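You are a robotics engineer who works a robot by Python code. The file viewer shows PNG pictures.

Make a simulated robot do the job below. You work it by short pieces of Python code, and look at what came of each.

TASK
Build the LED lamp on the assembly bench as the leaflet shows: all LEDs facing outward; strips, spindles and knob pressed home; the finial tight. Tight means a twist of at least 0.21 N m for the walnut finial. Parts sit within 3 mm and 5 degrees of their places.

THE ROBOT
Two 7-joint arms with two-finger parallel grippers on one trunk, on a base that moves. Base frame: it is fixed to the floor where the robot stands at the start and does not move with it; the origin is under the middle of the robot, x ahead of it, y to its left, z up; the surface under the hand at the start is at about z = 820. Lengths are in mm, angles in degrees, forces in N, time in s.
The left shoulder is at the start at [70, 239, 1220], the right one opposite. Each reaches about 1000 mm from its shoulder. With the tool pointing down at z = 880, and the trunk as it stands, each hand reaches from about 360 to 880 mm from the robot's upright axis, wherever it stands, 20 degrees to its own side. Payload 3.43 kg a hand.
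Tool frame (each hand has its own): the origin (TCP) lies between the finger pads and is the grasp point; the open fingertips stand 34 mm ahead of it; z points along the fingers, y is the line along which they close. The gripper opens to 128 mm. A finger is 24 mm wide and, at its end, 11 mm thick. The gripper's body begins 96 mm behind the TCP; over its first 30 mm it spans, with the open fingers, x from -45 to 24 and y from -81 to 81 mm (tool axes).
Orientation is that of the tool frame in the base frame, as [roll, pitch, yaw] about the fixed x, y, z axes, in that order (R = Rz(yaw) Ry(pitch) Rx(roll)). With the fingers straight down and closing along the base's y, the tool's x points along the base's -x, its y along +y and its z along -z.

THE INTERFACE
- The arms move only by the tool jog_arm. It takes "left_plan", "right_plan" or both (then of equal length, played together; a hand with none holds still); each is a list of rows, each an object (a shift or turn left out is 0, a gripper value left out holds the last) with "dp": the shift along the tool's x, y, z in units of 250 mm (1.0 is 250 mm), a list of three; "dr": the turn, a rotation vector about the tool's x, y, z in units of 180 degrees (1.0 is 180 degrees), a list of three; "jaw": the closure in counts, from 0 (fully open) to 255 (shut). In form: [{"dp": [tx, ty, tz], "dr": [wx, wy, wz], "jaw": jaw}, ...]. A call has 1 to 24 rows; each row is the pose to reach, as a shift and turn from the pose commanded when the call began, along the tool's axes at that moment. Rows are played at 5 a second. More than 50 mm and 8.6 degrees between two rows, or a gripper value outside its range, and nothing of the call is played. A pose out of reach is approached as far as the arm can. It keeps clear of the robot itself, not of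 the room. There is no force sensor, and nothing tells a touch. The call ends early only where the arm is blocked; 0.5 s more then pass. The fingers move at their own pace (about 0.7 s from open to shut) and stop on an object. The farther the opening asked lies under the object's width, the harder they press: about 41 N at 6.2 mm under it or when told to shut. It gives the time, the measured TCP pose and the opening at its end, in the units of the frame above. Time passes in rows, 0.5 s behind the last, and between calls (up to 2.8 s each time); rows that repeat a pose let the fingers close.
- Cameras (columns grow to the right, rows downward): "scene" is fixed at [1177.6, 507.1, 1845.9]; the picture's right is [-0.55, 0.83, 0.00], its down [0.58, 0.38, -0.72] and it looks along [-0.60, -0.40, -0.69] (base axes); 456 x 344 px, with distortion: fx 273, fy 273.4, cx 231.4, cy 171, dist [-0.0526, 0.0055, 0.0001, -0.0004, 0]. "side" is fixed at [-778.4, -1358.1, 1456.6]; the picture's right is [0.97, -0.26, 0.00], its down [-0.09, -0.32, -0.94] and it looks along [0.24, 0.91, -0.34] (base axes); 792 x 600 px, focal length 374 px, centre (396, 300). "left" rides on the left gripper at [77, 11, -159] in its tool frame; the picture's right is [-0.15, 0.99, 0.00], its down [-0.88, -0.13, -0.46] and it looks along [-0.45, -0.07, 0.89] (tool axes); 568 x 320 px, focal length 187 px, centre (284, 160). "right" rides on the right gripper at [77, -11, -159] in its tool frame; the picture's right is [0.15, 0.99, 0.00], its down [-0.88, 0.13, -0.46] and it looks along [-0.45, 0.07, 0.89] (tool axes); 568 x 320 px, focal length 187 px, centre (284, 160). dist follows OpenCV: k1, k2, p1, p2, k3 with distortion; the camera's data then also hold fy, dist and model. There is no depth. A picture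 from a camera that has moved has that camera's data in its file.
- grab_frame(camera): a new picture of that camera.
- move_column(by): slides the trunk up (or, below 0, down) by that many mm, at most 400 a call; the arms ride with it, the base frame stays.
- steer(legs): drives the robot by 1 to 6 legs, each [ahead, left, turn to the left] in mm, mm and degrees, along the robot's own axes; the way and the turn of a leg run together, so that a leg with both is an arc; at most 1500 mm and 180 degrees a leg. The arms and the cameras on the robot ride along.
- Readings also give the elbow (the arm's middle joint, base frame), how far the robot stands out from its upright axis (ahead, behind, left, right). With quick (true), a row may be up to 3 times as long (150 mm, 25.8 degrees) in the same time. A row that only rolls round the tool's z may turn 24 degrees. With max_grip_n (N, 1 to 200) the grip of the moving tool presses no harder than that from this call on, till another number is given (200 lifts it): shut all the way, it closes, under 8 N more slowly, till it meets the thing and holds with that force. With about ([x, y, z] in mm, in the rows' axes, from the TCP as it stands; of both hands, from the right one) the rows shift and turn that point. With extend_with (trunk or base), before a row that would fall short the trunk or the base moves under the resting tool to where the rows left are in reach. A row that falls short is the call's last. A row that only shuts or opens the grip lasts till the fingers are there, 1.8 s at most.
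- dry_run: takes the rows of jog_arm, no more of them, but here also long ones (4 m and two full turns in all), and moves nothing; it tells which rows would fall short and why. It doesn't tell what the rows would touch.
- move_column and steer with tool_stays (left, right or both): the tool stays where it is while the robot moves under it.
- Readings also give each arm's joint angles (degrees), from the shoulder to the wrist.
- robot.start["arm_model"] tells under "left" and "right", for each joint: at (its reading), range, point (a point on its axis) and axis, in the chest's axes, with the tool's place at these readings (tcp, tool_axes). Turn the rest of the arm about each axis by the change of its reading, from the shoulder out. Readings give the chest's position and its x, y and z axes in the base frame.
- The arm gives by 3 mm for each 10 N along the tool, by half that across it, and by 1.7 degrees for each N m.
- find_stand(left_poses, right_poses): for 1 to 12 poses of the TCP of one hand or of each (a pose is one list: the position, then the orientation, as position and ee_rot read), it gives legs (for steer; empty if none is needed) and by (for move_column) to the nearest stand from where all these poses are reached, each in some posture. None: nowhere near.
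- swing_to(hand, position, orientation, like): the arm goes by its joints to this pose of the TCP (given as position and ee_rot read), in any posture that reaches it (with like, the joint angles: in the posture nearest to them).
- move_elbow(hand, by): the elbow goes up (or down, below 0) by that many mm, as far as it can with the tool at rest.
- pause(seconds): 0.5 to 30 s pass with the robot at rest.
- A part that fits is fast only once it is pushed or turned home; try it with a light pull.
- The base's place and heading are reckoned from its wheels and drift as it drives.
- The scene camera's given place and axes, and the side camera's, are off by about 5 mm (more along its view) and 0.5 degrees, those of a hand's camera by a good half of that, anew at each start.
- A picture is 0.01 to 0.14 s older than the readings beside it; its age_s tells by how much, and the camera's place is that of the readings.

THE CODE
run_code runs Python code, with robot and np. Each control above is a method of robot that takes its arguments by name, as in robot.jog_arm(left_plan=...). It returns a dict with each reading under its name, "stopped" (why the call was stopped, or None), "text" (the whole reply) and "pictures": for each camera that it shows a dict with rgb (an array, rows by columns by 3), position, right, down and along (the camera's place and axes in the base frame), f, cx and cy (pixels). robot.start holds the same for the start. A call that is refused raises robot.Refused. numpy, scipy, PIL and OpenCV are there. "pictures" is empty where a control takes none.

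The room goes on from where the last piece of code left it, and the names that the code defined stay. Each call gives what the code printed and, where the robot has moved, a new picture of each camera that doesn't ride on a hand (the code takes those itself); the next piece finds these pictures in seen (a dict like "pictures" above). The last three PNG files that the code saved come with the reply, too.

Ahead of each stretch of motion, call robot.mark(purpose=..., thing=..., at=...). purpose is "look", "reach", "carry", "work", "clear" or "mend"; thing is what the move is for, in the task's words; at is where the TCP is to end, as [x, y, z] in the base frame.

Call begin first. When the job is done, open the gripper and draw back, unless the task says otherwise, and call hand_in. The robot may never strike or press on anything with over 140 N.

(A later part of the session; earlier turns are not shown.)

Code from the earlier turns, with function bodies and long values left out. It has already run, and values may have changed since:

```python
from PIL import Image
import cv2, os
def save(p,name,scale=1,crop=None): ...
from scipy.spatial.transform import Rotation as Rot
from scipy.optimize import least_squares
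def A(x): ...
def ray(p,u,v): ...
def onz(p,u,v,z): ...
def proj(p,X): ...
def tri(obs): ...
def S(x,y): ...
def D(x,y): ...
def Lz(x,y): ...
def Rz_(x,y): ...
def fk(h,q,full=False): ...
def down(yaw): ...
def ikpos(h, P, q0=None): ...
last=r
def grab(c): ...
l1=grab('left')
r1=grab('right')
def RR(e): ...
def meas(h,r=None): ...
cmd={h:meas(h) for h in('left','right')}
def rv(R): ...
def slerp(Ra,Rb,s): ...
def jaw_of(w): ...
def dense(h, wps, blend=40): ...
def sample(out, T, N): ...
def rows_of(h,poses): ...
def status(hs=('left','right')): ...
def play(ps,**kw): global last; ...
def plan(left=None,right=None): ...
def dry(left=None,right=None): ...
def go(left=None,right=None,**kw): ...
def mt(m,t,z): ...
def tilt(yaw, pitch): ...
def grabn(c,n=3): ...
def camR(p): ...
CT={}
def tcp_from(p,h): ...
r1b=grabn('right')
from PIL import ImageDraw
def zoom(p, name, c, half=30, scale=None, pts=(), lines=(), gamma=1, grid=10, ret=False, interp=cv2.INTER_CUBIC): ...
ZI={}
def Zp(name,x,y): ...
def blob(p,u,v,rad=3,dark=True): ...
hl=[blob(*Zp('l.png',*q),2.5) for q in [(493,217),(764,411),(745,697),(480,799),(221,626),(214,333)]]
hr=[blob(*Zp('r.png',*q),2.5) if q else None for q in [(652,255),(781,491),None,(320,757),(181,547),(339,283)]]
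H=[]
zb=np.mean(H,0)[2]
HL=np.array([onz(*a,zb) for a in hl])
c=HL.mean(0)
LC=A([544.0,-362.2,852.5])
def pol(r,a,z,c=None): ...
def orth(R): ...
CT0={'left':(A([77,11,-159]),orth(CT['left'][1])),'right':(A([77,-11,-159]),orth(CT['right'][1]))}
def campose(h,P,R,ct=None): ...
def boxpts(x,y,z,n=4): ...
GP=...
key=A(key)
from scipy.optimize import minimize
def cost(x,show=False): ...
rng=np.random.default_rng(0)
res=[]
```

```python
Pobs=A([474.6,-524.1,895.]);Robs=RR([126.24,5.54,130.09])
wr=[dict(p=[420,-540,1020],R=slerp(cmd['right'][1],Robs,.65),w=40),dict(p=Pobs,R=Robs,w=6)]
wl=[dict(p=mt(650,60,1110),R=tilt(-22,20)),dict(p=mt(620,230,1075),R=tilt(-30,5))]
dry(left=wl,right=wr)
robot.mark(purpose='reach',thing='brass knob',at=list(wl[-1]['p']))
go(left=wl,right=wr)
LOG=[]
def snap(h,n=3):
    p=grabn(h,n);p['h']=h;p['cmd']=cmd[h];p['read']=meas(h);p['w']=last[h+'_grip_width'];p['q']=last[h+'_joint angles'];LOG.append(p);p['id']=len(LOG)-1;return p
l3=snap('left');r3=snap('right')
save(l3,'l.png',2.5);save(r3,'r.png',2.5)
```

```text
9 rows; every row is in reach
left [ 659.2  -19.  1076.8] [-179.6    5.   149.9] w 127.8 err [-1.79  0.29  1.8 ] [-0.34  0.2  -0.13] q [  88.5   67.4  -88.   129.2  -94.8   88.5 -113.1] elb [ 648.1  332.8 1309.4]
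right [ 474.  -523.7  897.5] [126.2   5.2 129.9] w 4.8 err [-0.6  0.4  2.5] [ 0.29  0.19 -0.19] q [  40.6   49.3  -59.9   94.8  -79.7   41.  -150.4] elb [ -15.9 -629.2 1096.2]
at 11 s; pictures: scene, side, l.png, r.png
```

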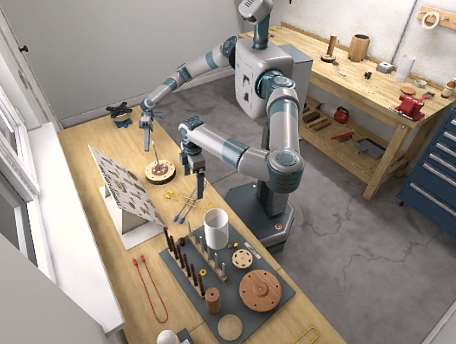

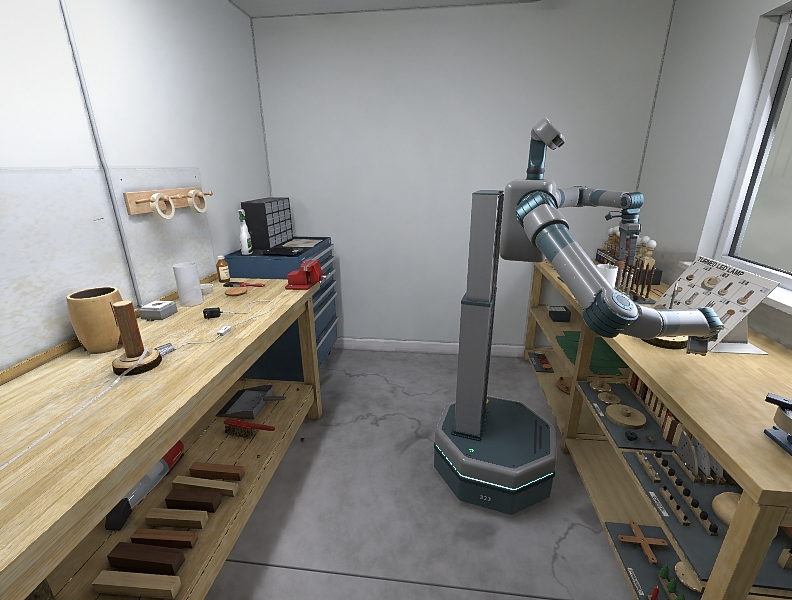

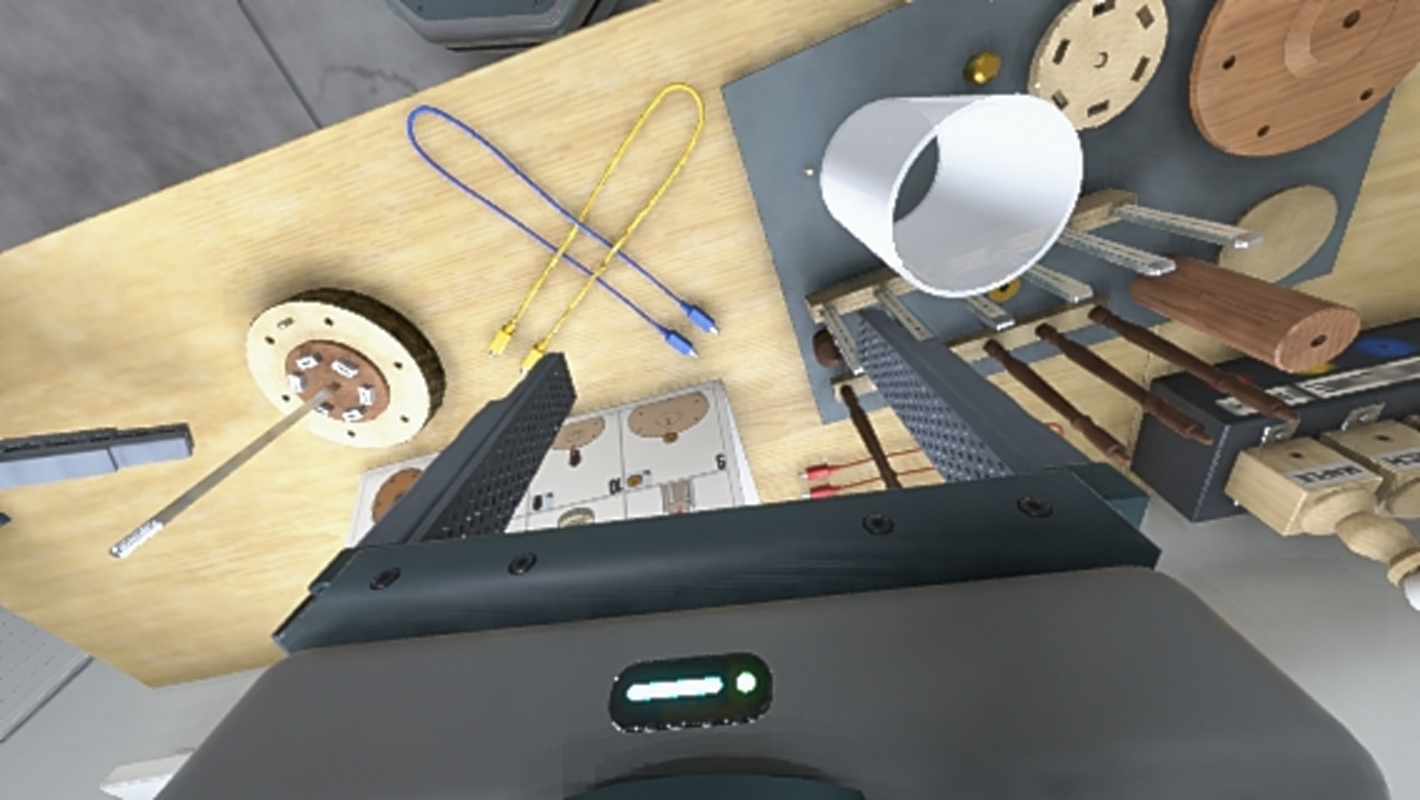

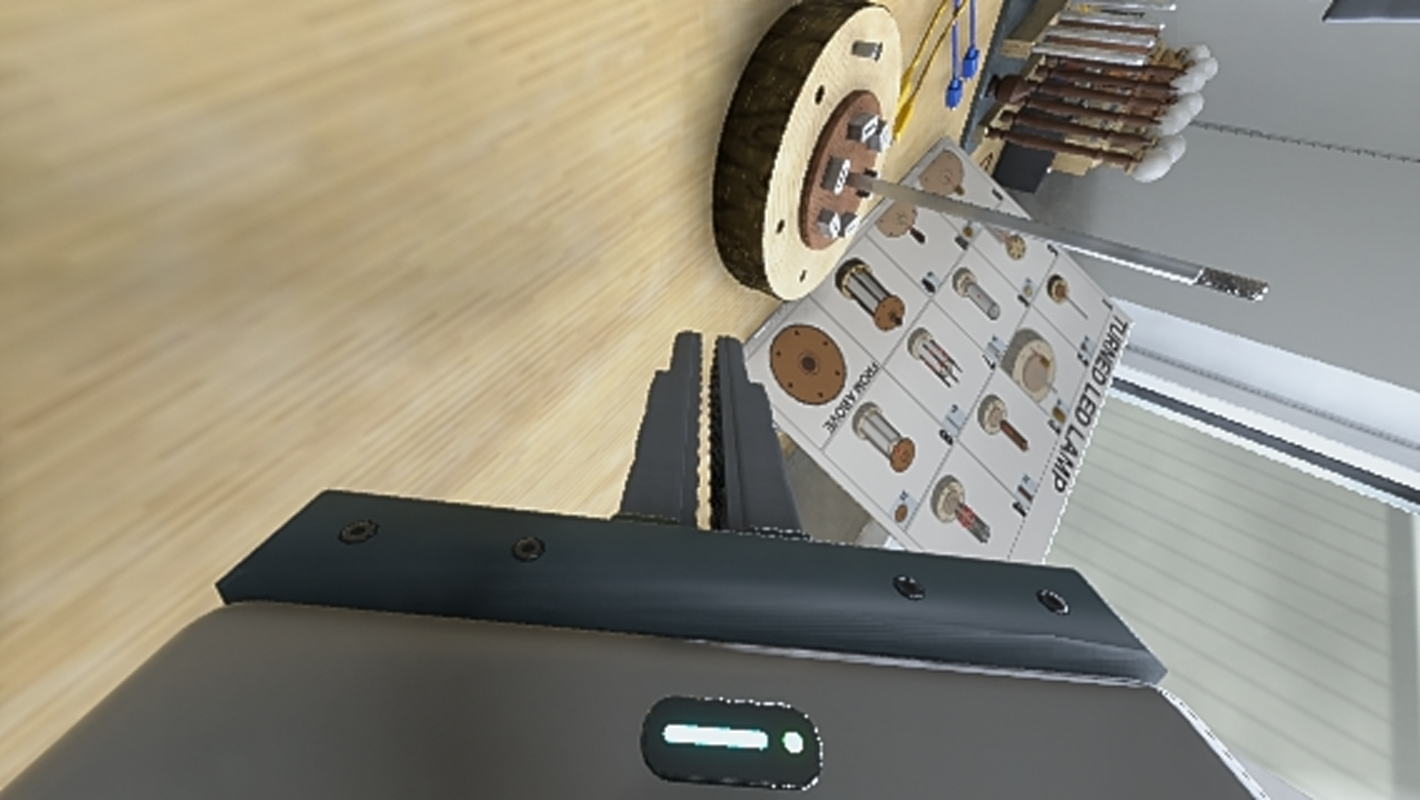

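```python
zoom(l3,'l.png',(395,65),(75,65),scale=9)
zoom(l1,'l1.png',(430,55),(70,55),scale=9)
zoom(r3,'r.png',(330,62),(50,62),scale=9)
```

```text
l.png origin 320 0 scale 9
l1.png origin 360 0 scale 9
r.png origin 280 0 scale 9
at 11 s; pictures: l.png, l1.png, r.png
```

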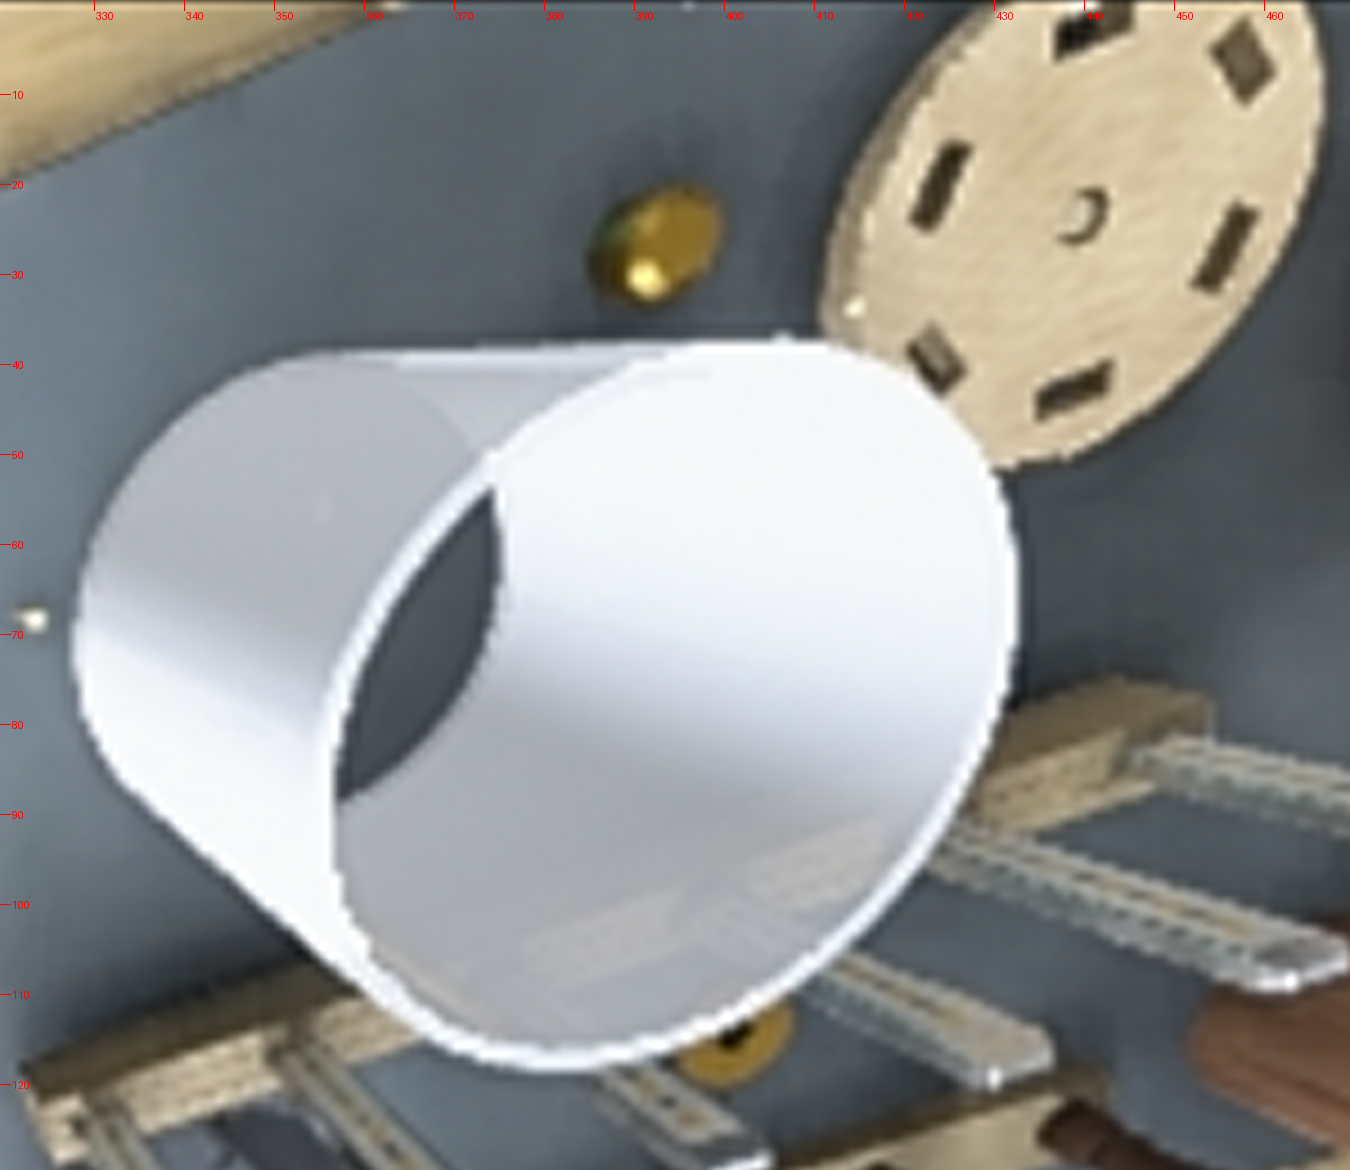

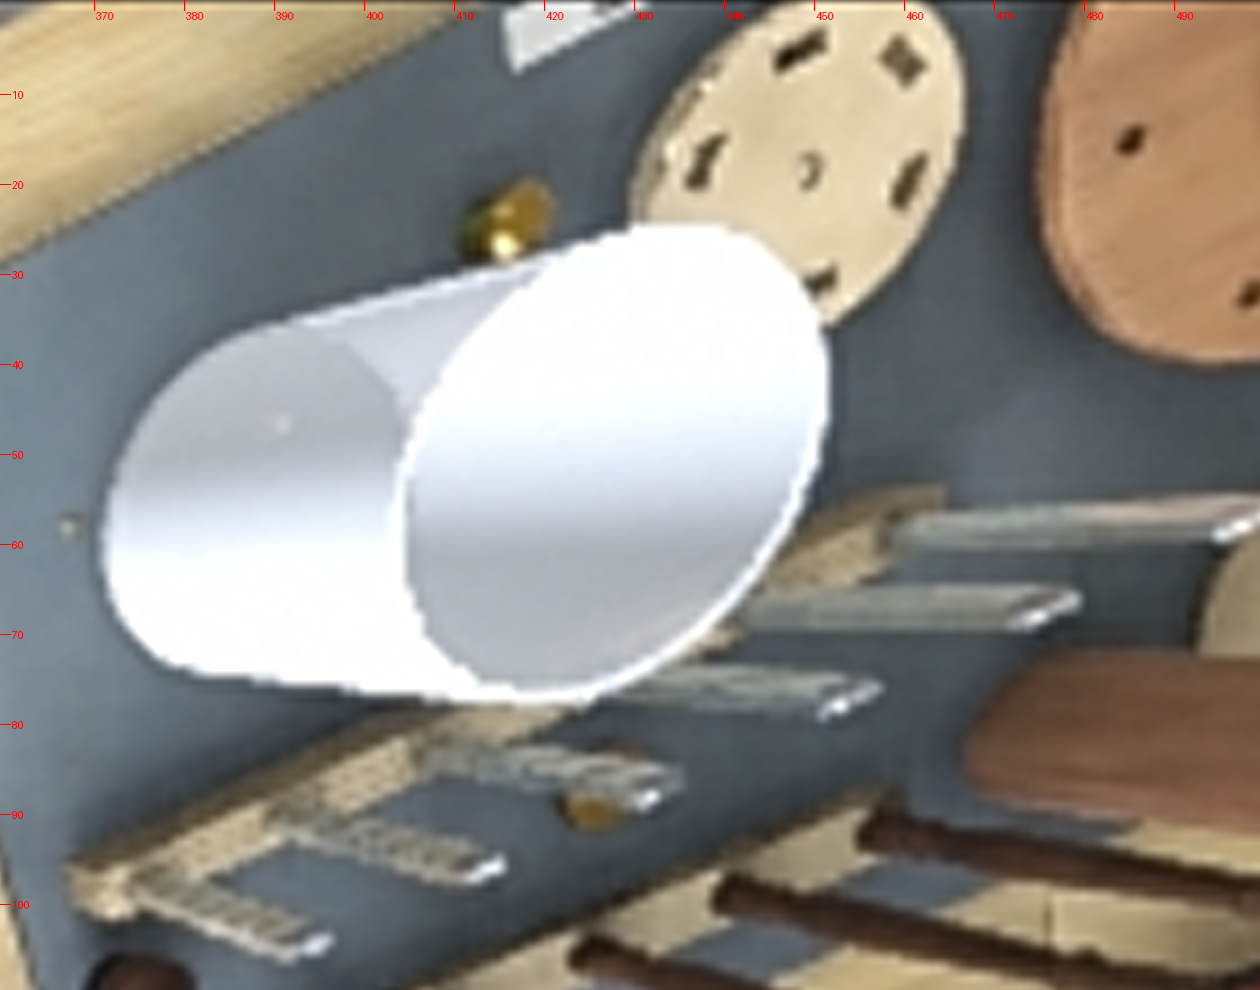

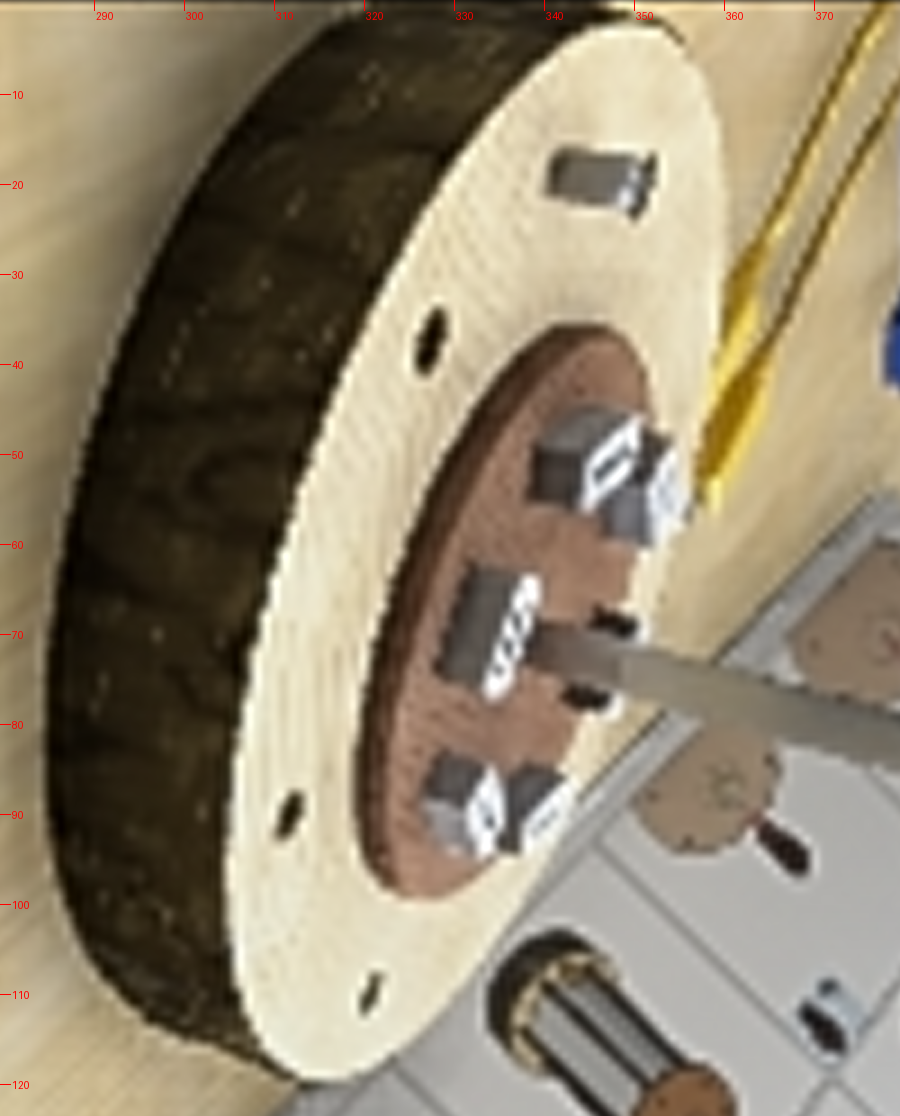

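```python
print('knob top',tri([Zp('l.png',676,240),Zp('l1.png',520,213)]))
print('disc c',tri([Zp('l.png',1082,215),Zp('l1.png',806,172)]))
print('pin',tri([Zp('l.png',33,620),Zp('l1.png',69,526)]))
def circfit(obs,z0=None,x0=(700,120,970,45)):
    # obs: (pic,u,v) on a horizontal circle
    def f(x):
        z=x[2] if z0 is None else z0
        return [np.linalg.norm(onz(*o,z)[:2]-x[:2])-x[3] for o in obs]
    o=least_squares(f,x0);x=o.x.copy()
    if z0 is not None: x[2]=z0
    return x,round(float(np.std(o.fun)),2)
print('diff top',circfit([Zp('l.png',*q) for q in [(1020,600),(780,340),(490,450),(320,770),(560,1072),(900,920)]]+[Zp('l1.png',*q) for q in [(830,400),(680,223),(500,300),(392,520),(540,703),(750,600)]]))
print('diff bot',circfit([Zp('l.png',*q) for q in [(330,350),(150,450),(73,650),(110,760)]]+[Zp('l1.png',*q) for q in [(280,325),(160,400),(102,550),(150,655)]],z0=824))
print('rod top',tri([(l3,114/2.5,552/2.5),(r3,1266/2.5,291/2.5)]))
print('shaft top',tri([Zp('r.png',642,183),(l3,280/2.5,326/2.5)]),'shaft bot',tri([Zp('r.png',558,174),(l3,291/2.5,321/2.5)]))
```

```text
knob top (array([689.82, 203.72, 835.27]), [2.6, 2.6])
disc c (array([725.18, 249.22, 863.1 ]), [1.4, 1.4])
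pin (array([671.9 ,  72.74, 822.07]), [2.5, 2.5])
diff top (array([705.03, 115.97, 987.14,  46.64]), 1.84)
diff bot (array([707.22, 118.06, 824.  ,  47.94]), 0.91)
rod top (array([ 548.82, -358.55, 1051.11]), [0.1, 0.1])
shaft top (array([ 489.2 , -338.15,  865.31]), [1.7, 1.7]) shaft bot (array([ 489.45, -338.5 ,  853.3 ]), [1.8, 1.8])
at 11 s; pictures: none, as the robot has not moved
```

```python
wl=[dict(p=[672,130,1075],R=tilt(-55,8),w=90),dict(p=[689,205,1045],R=tilt(-70,10),w=60)]
dry(left=wl)
robot.mark(purpose='reach',thing='brass knob',at=[689,205,1045])
go(left=wl)
l4=snap('left');save(l4,'l.png',2.5)
```

```text
7 rows; left hand would fall short: row 6, 7 (row 6: joint 7 at its end (1 is at the shoulder); short by 37.0 mm and 7.0 degrees; another posture of the arm reaches the last pose; with extend_with the robot looks for a place from which the rows are in reach)
left [ 677.6  158.7 1062.7] [-179.8    8.9  119.3] w 64.9 err [-11.4 -46.3  17.7] [0.92 0.64 9.27] q [  83.4   96.5  -86.9  129.3  -92.8   77.9 -172.5] elb [ 503.2  492.3 1316.9]
at 13 s; pictures: scene, side, l.png
```

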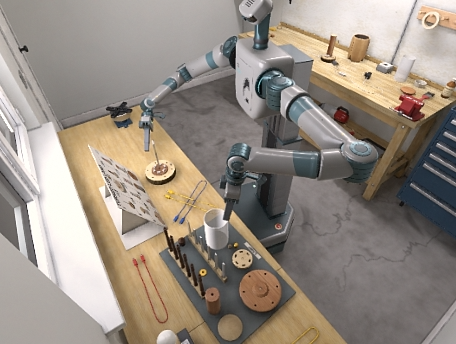

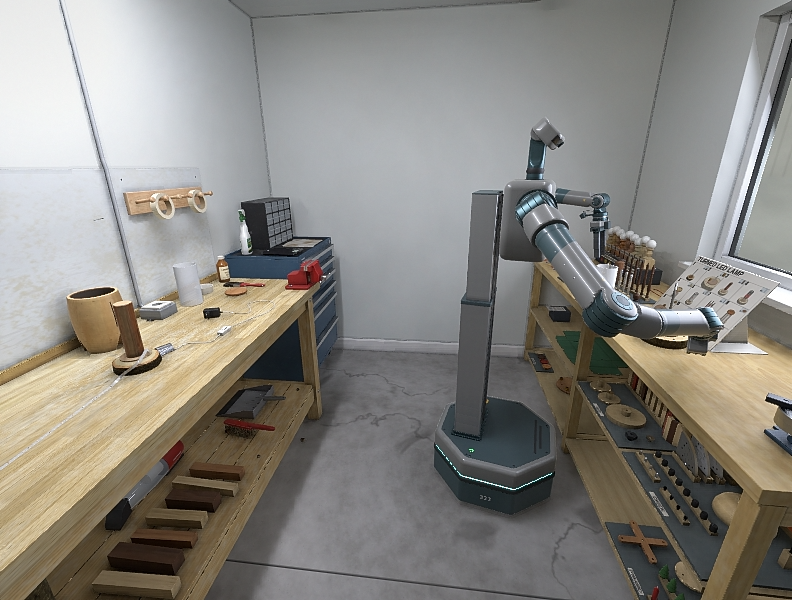

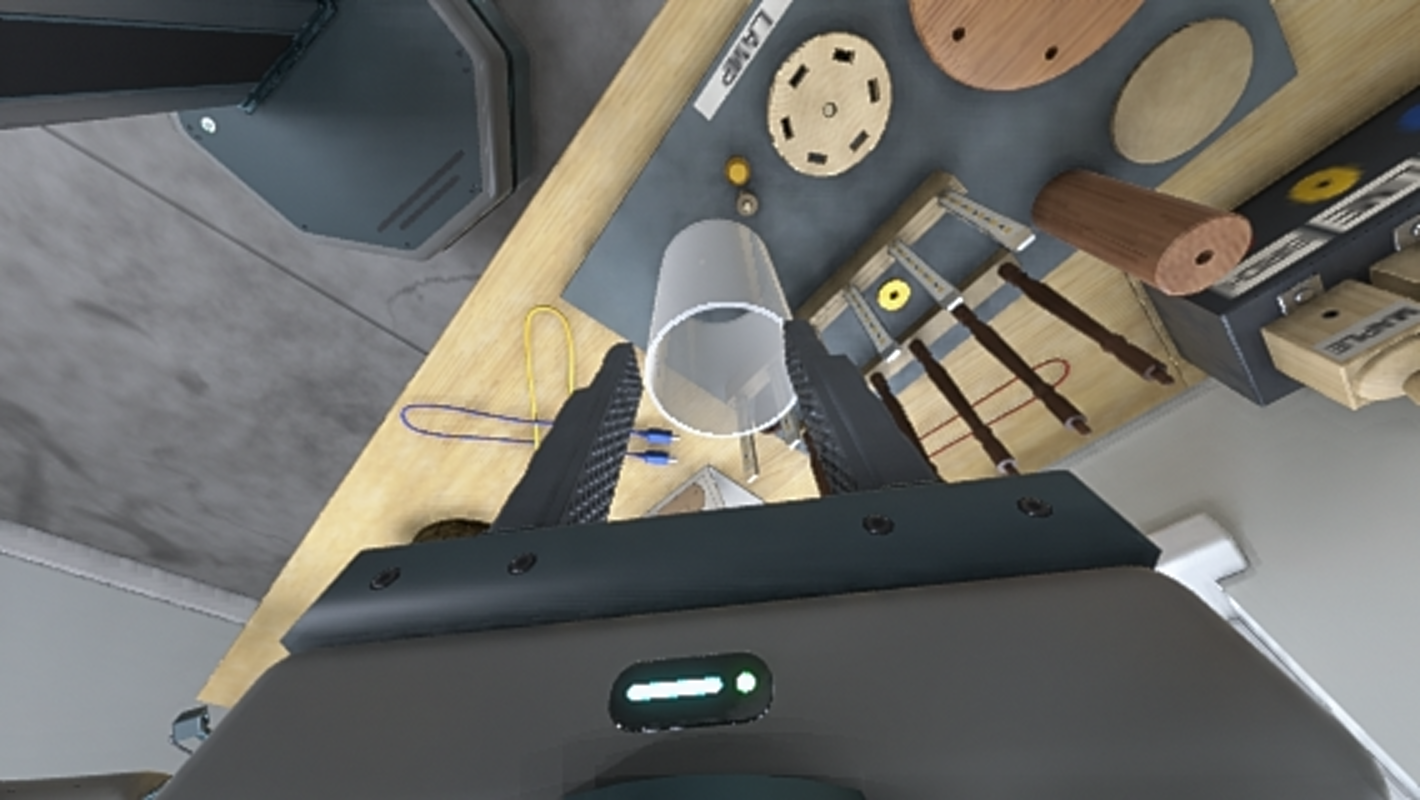

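```python
print(last['text'])
zoom(l4,'l.png',(325,55),(65,50),scale=10)
zoom(l4,'l1.png',(410,125),(90,75),scale=7)
zoom(l3,'l3.png',(440,105),(110,80),scale=6)
```

```text
time: 12.5
left_position: [677.6, 158.7, 1062.7]
left_ee_rot: [-179.8, 8.9, 119.3]
left_grip_width: 64.9
left_joint angles: [83.4, 96.5, -86.9, 129.3, -92.8, 77.9, -172.5]
left_elbow: [503.2, 492.3, 1316.9]
left hand out of reach, approached as far as the arm can: row 6 (row 6: joint 7 at its end (1 is at the shoulder); short by 37.0 mm and 7.0 degrees)
right_position: [474.4, -524.1, 897.3]
right_ee_rot: [126.2, 5.1, 129.9]
right_grip_width: 4.8
right_joint angles: [40.7, 49.2, -59.8, 94.6, -79.5, 41.1, -150.6]
right_elbow: [-15.9, -629.2, 1096.2]
left joints allow a turn about the tool's z of: [0.0, -340.0]
trunk travel left (down, up): [-797.0, 143.0]
robot x, y, heading: [70.1, -21.1, -35.3]
stands out: [639.0, 299.0, 742.0, 630.0]
chest position: [75.0, -24.1, 1313.5]
chest axes: [[0.8166, -0.5772, -0.003], [0.5772, 0.8166, -0.0005], [0.0027, -0.0013, 1.0]]
l.png origin 260 5 scale 10
l1.png origin 320 50 scale 7
l3.png origin 330 25 scale 6
at 13 s; pictures: l.png, l1.png, l3.png
```

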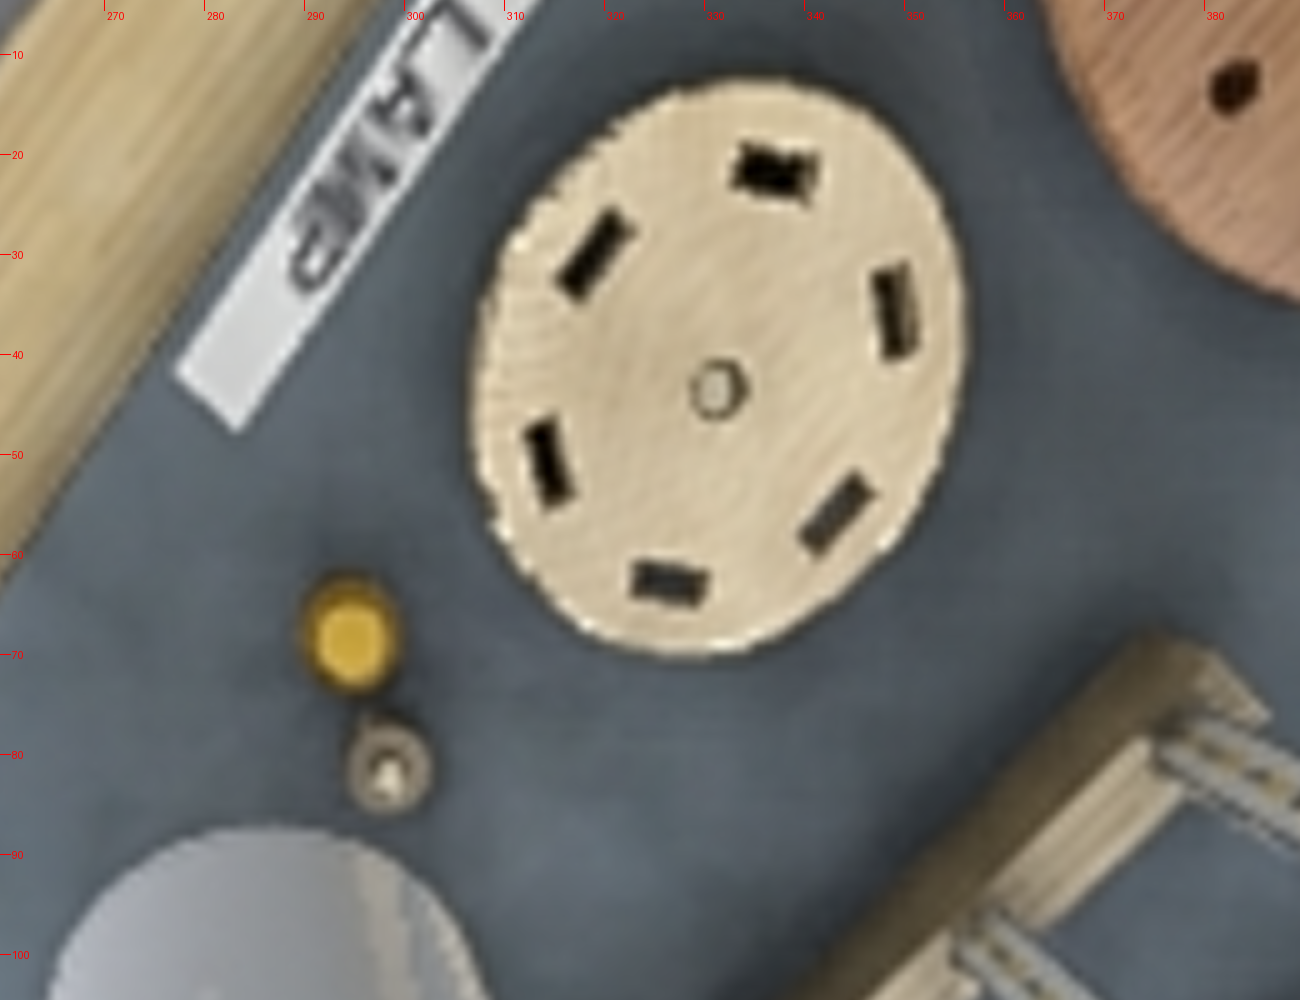

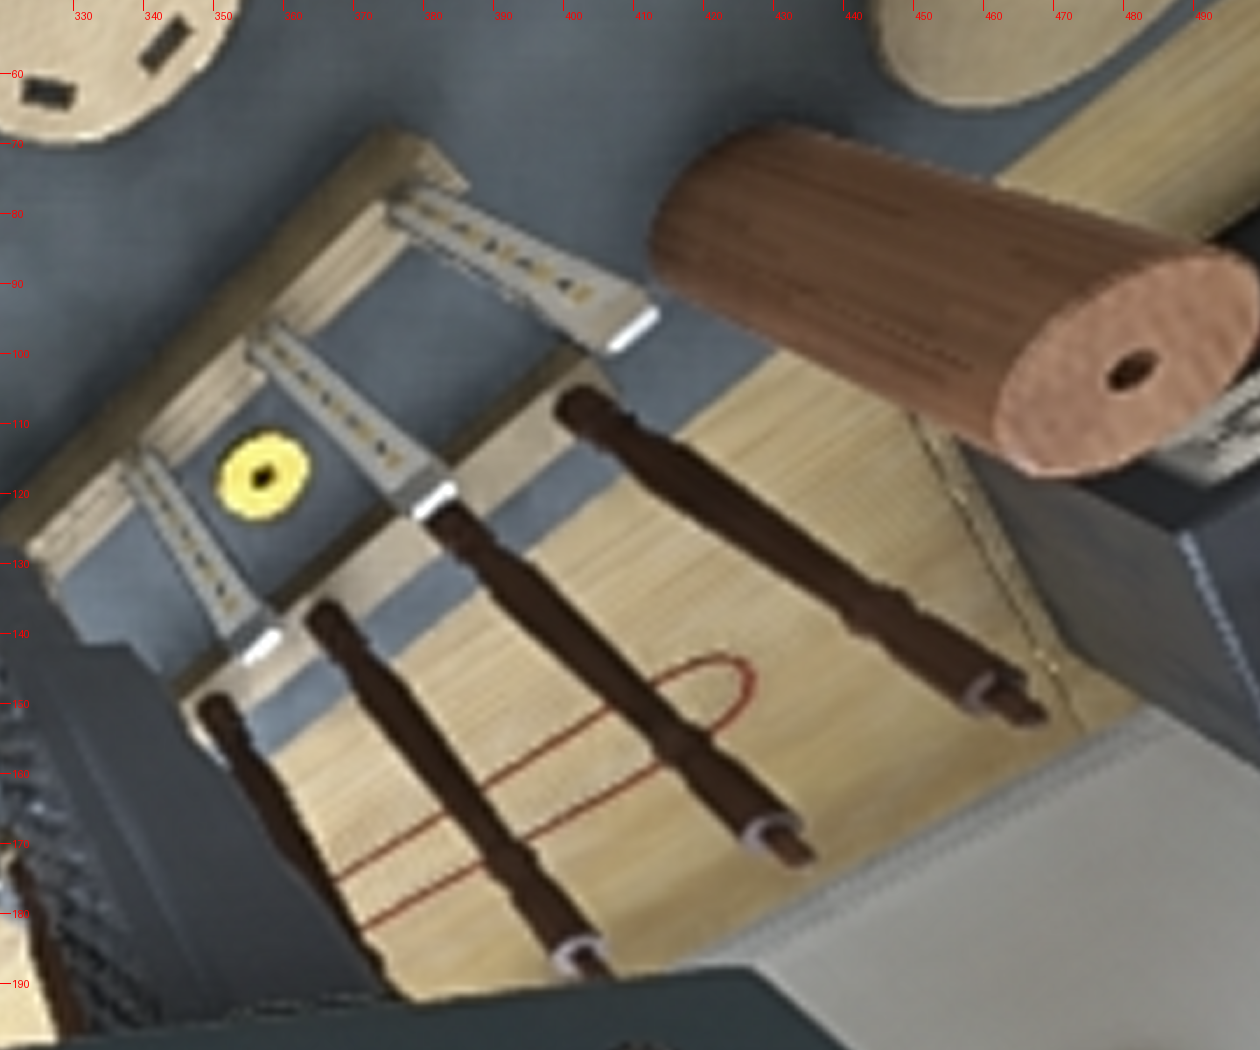

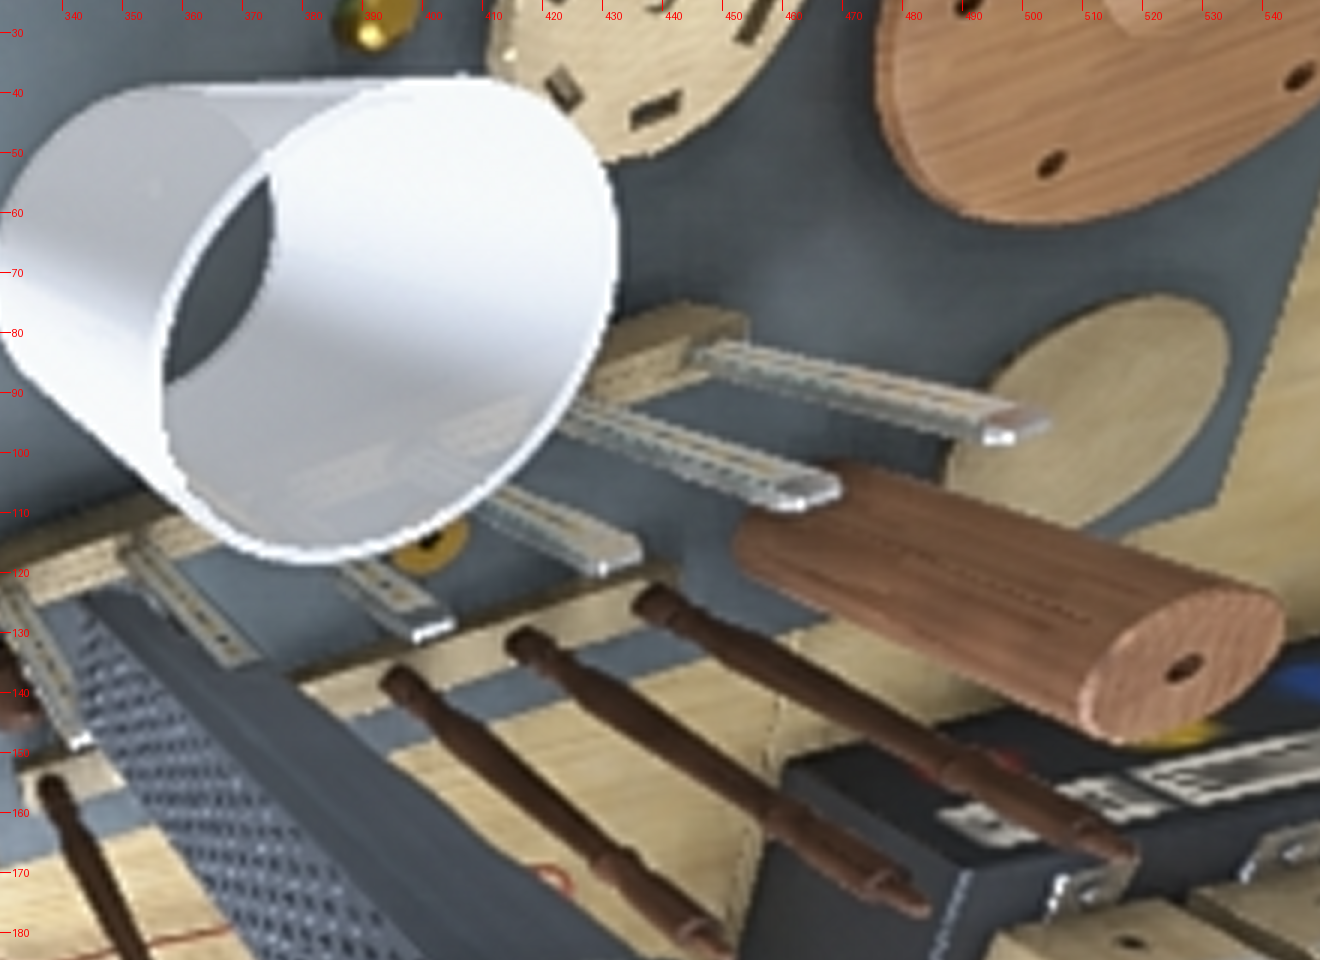

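```python
def mkCT(s):
    al=A([-.4525,-s*.0666,.8893]);al/=np.linalg.norm(al);ri=np.cross(al,[0,0,1.]);ri*=np.sign(ri[1])/np.linalg.norm(ri);return A([77,11*s,-159.]),np.stack([ri,np.cross(al,ri),al],1)
CT0={'left':mkCT(1),'right':mkCT(-1)};CT=dict(CT0);print(np.round(CT0['left'][1].T,4).tolist())
def toolcam(p,h,ct=None):
    c=campose(h,np.zeros(3),np.eye(3),ct);c['rgb']=p['rgb'];return c
def fingerlines(w):
    return [[(12,s*w/2,-96),(12,s*w/2,34),(-12,s*w/2,34),(-12,s*w/2,-96)] for s in(1,-1)]+[[(12,s*w/2,34),(12,s*(w/2+11),34),(12,s*(w/2+11),-20)] for s in(1,-1)]
zoom(toolcam(l3,'left'),'l.png',(284,165),(100,55),scale=7,lines=fingerlines(127.8))
zoom(toolcam(l4,'left'),'l1.png',(284,165),(70,50),scale=10,lines=fingerlines(64.9),gamma=.7)
zoom(toolcam(r3,'right'),'r.png',(284,170),(45,50),scale=10,lines=fingerlines(4.8),gamma=.7)
for p in LOG:
    P,R=tcp_from(p,p['h']);print(p['id'],p['h'],'cam-cmd',P-p['cmd'][0],np.degrees(rv(R@p['cmd'][1].T)),'cam-read',P-p['read'][0],np.degrees(rv(R@p['read'][1].T)))
```

```text
[[-0.1456, 0.9893, 0.0], [-0.8798, -0.1295, -0.4574], [-0.4525, -0.0666, 0.8893]]
l.png origin 184 110 scale 7
l1.png origin 214 115 scale 10
r.png origin 239 120 scale 10
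0 left cam-cmd [1.5  0.23 4.62] [-0.27  0.21 -0.1 ] cam-read [ 3.29 -0.06  2.82] [0.07 0.01 0.04]
1 right cam-cmd [-0.55  2.12  1.06] [0.26 0.2  0.04] cam-read [ 0.05  1.72 -1.44] [-0.02  0.01  0.22]
2 left cam-cmd [-10.16 -45.53  19.85] [1.05 0.63 9.24] cam-read [1.24 0.77 2.15] [ 0.13 -0.   -0.03]
at 13 s; pictures: l.png, l1.png, r.png
```

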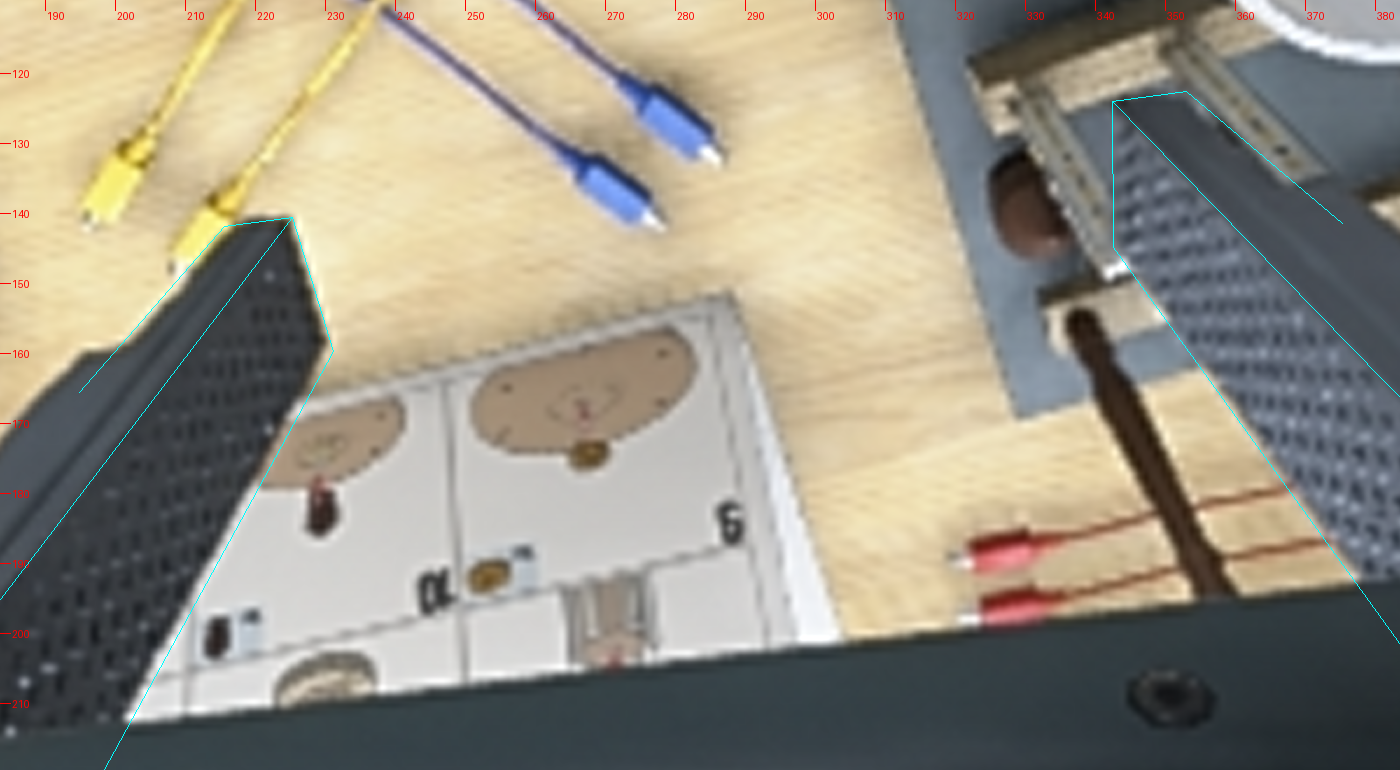

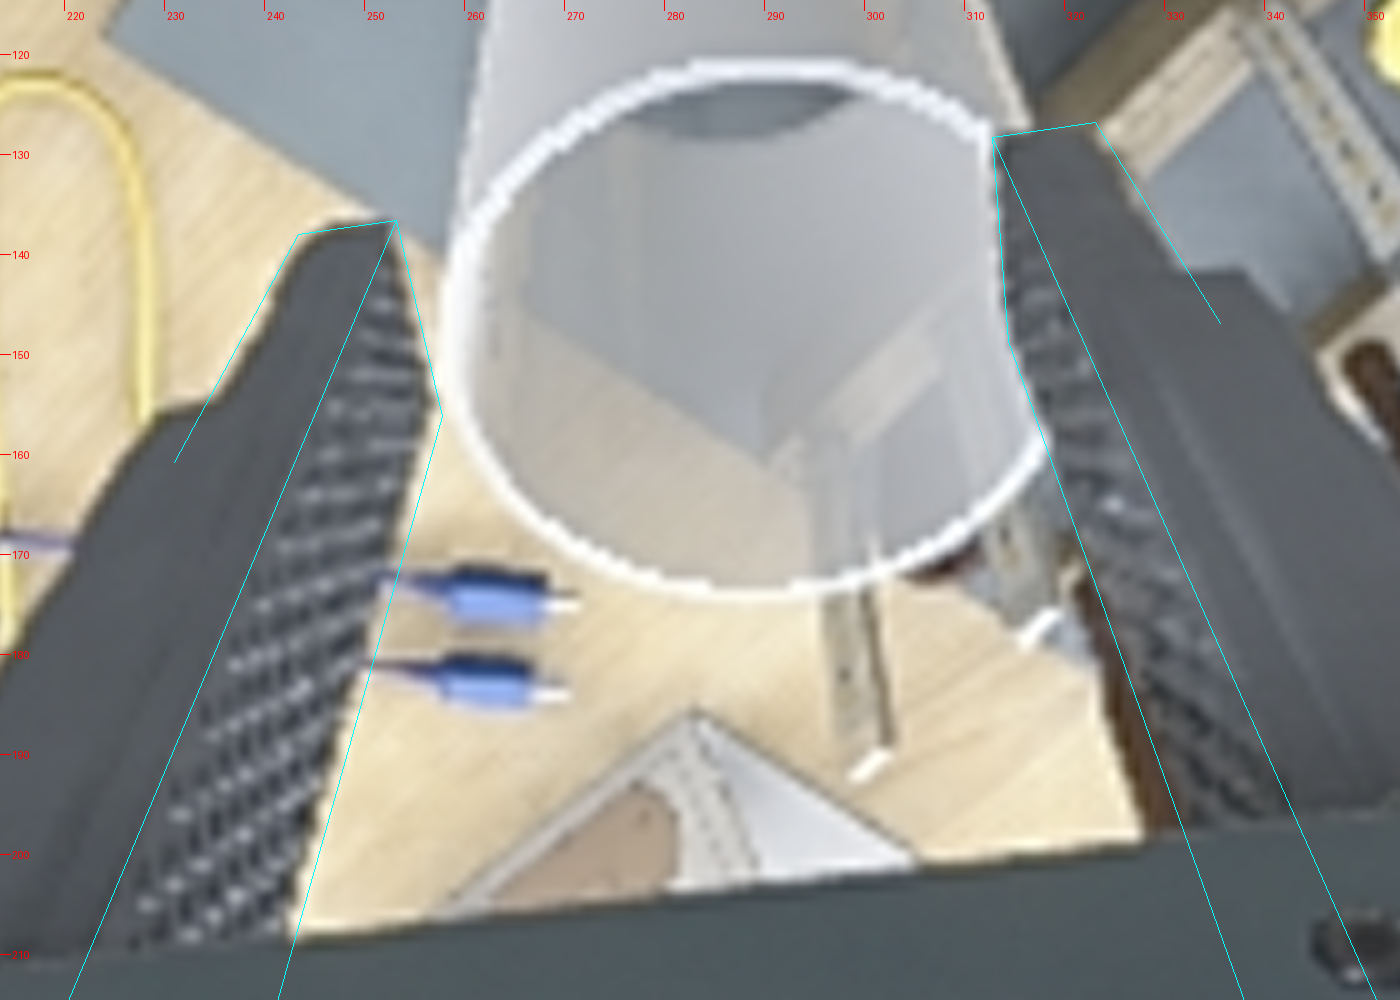

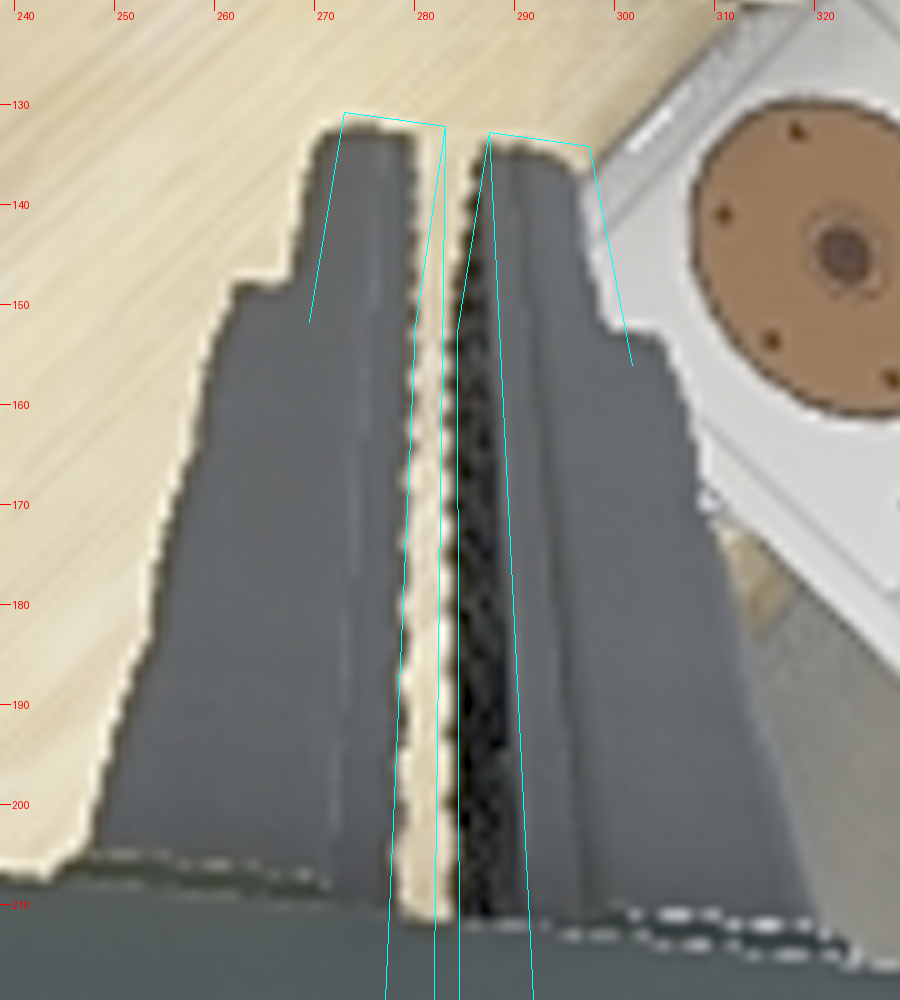

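```python
zoom(l3,'l3.png',(150,160),(110,70),scale=6)
zoom(l1,'l1.png',(450,90),(100,90),scale=6)
zoom(l3,'l3b.png',(490,35),(78,36),scale=8)
```

```text
l3.png origin 40 90 scale 6
l1.png origin 350 0 scale 6
l3b.png origin 412 -1 scale 8
at 13 s; pictures: l3.png, l1.png, l3b.png
```

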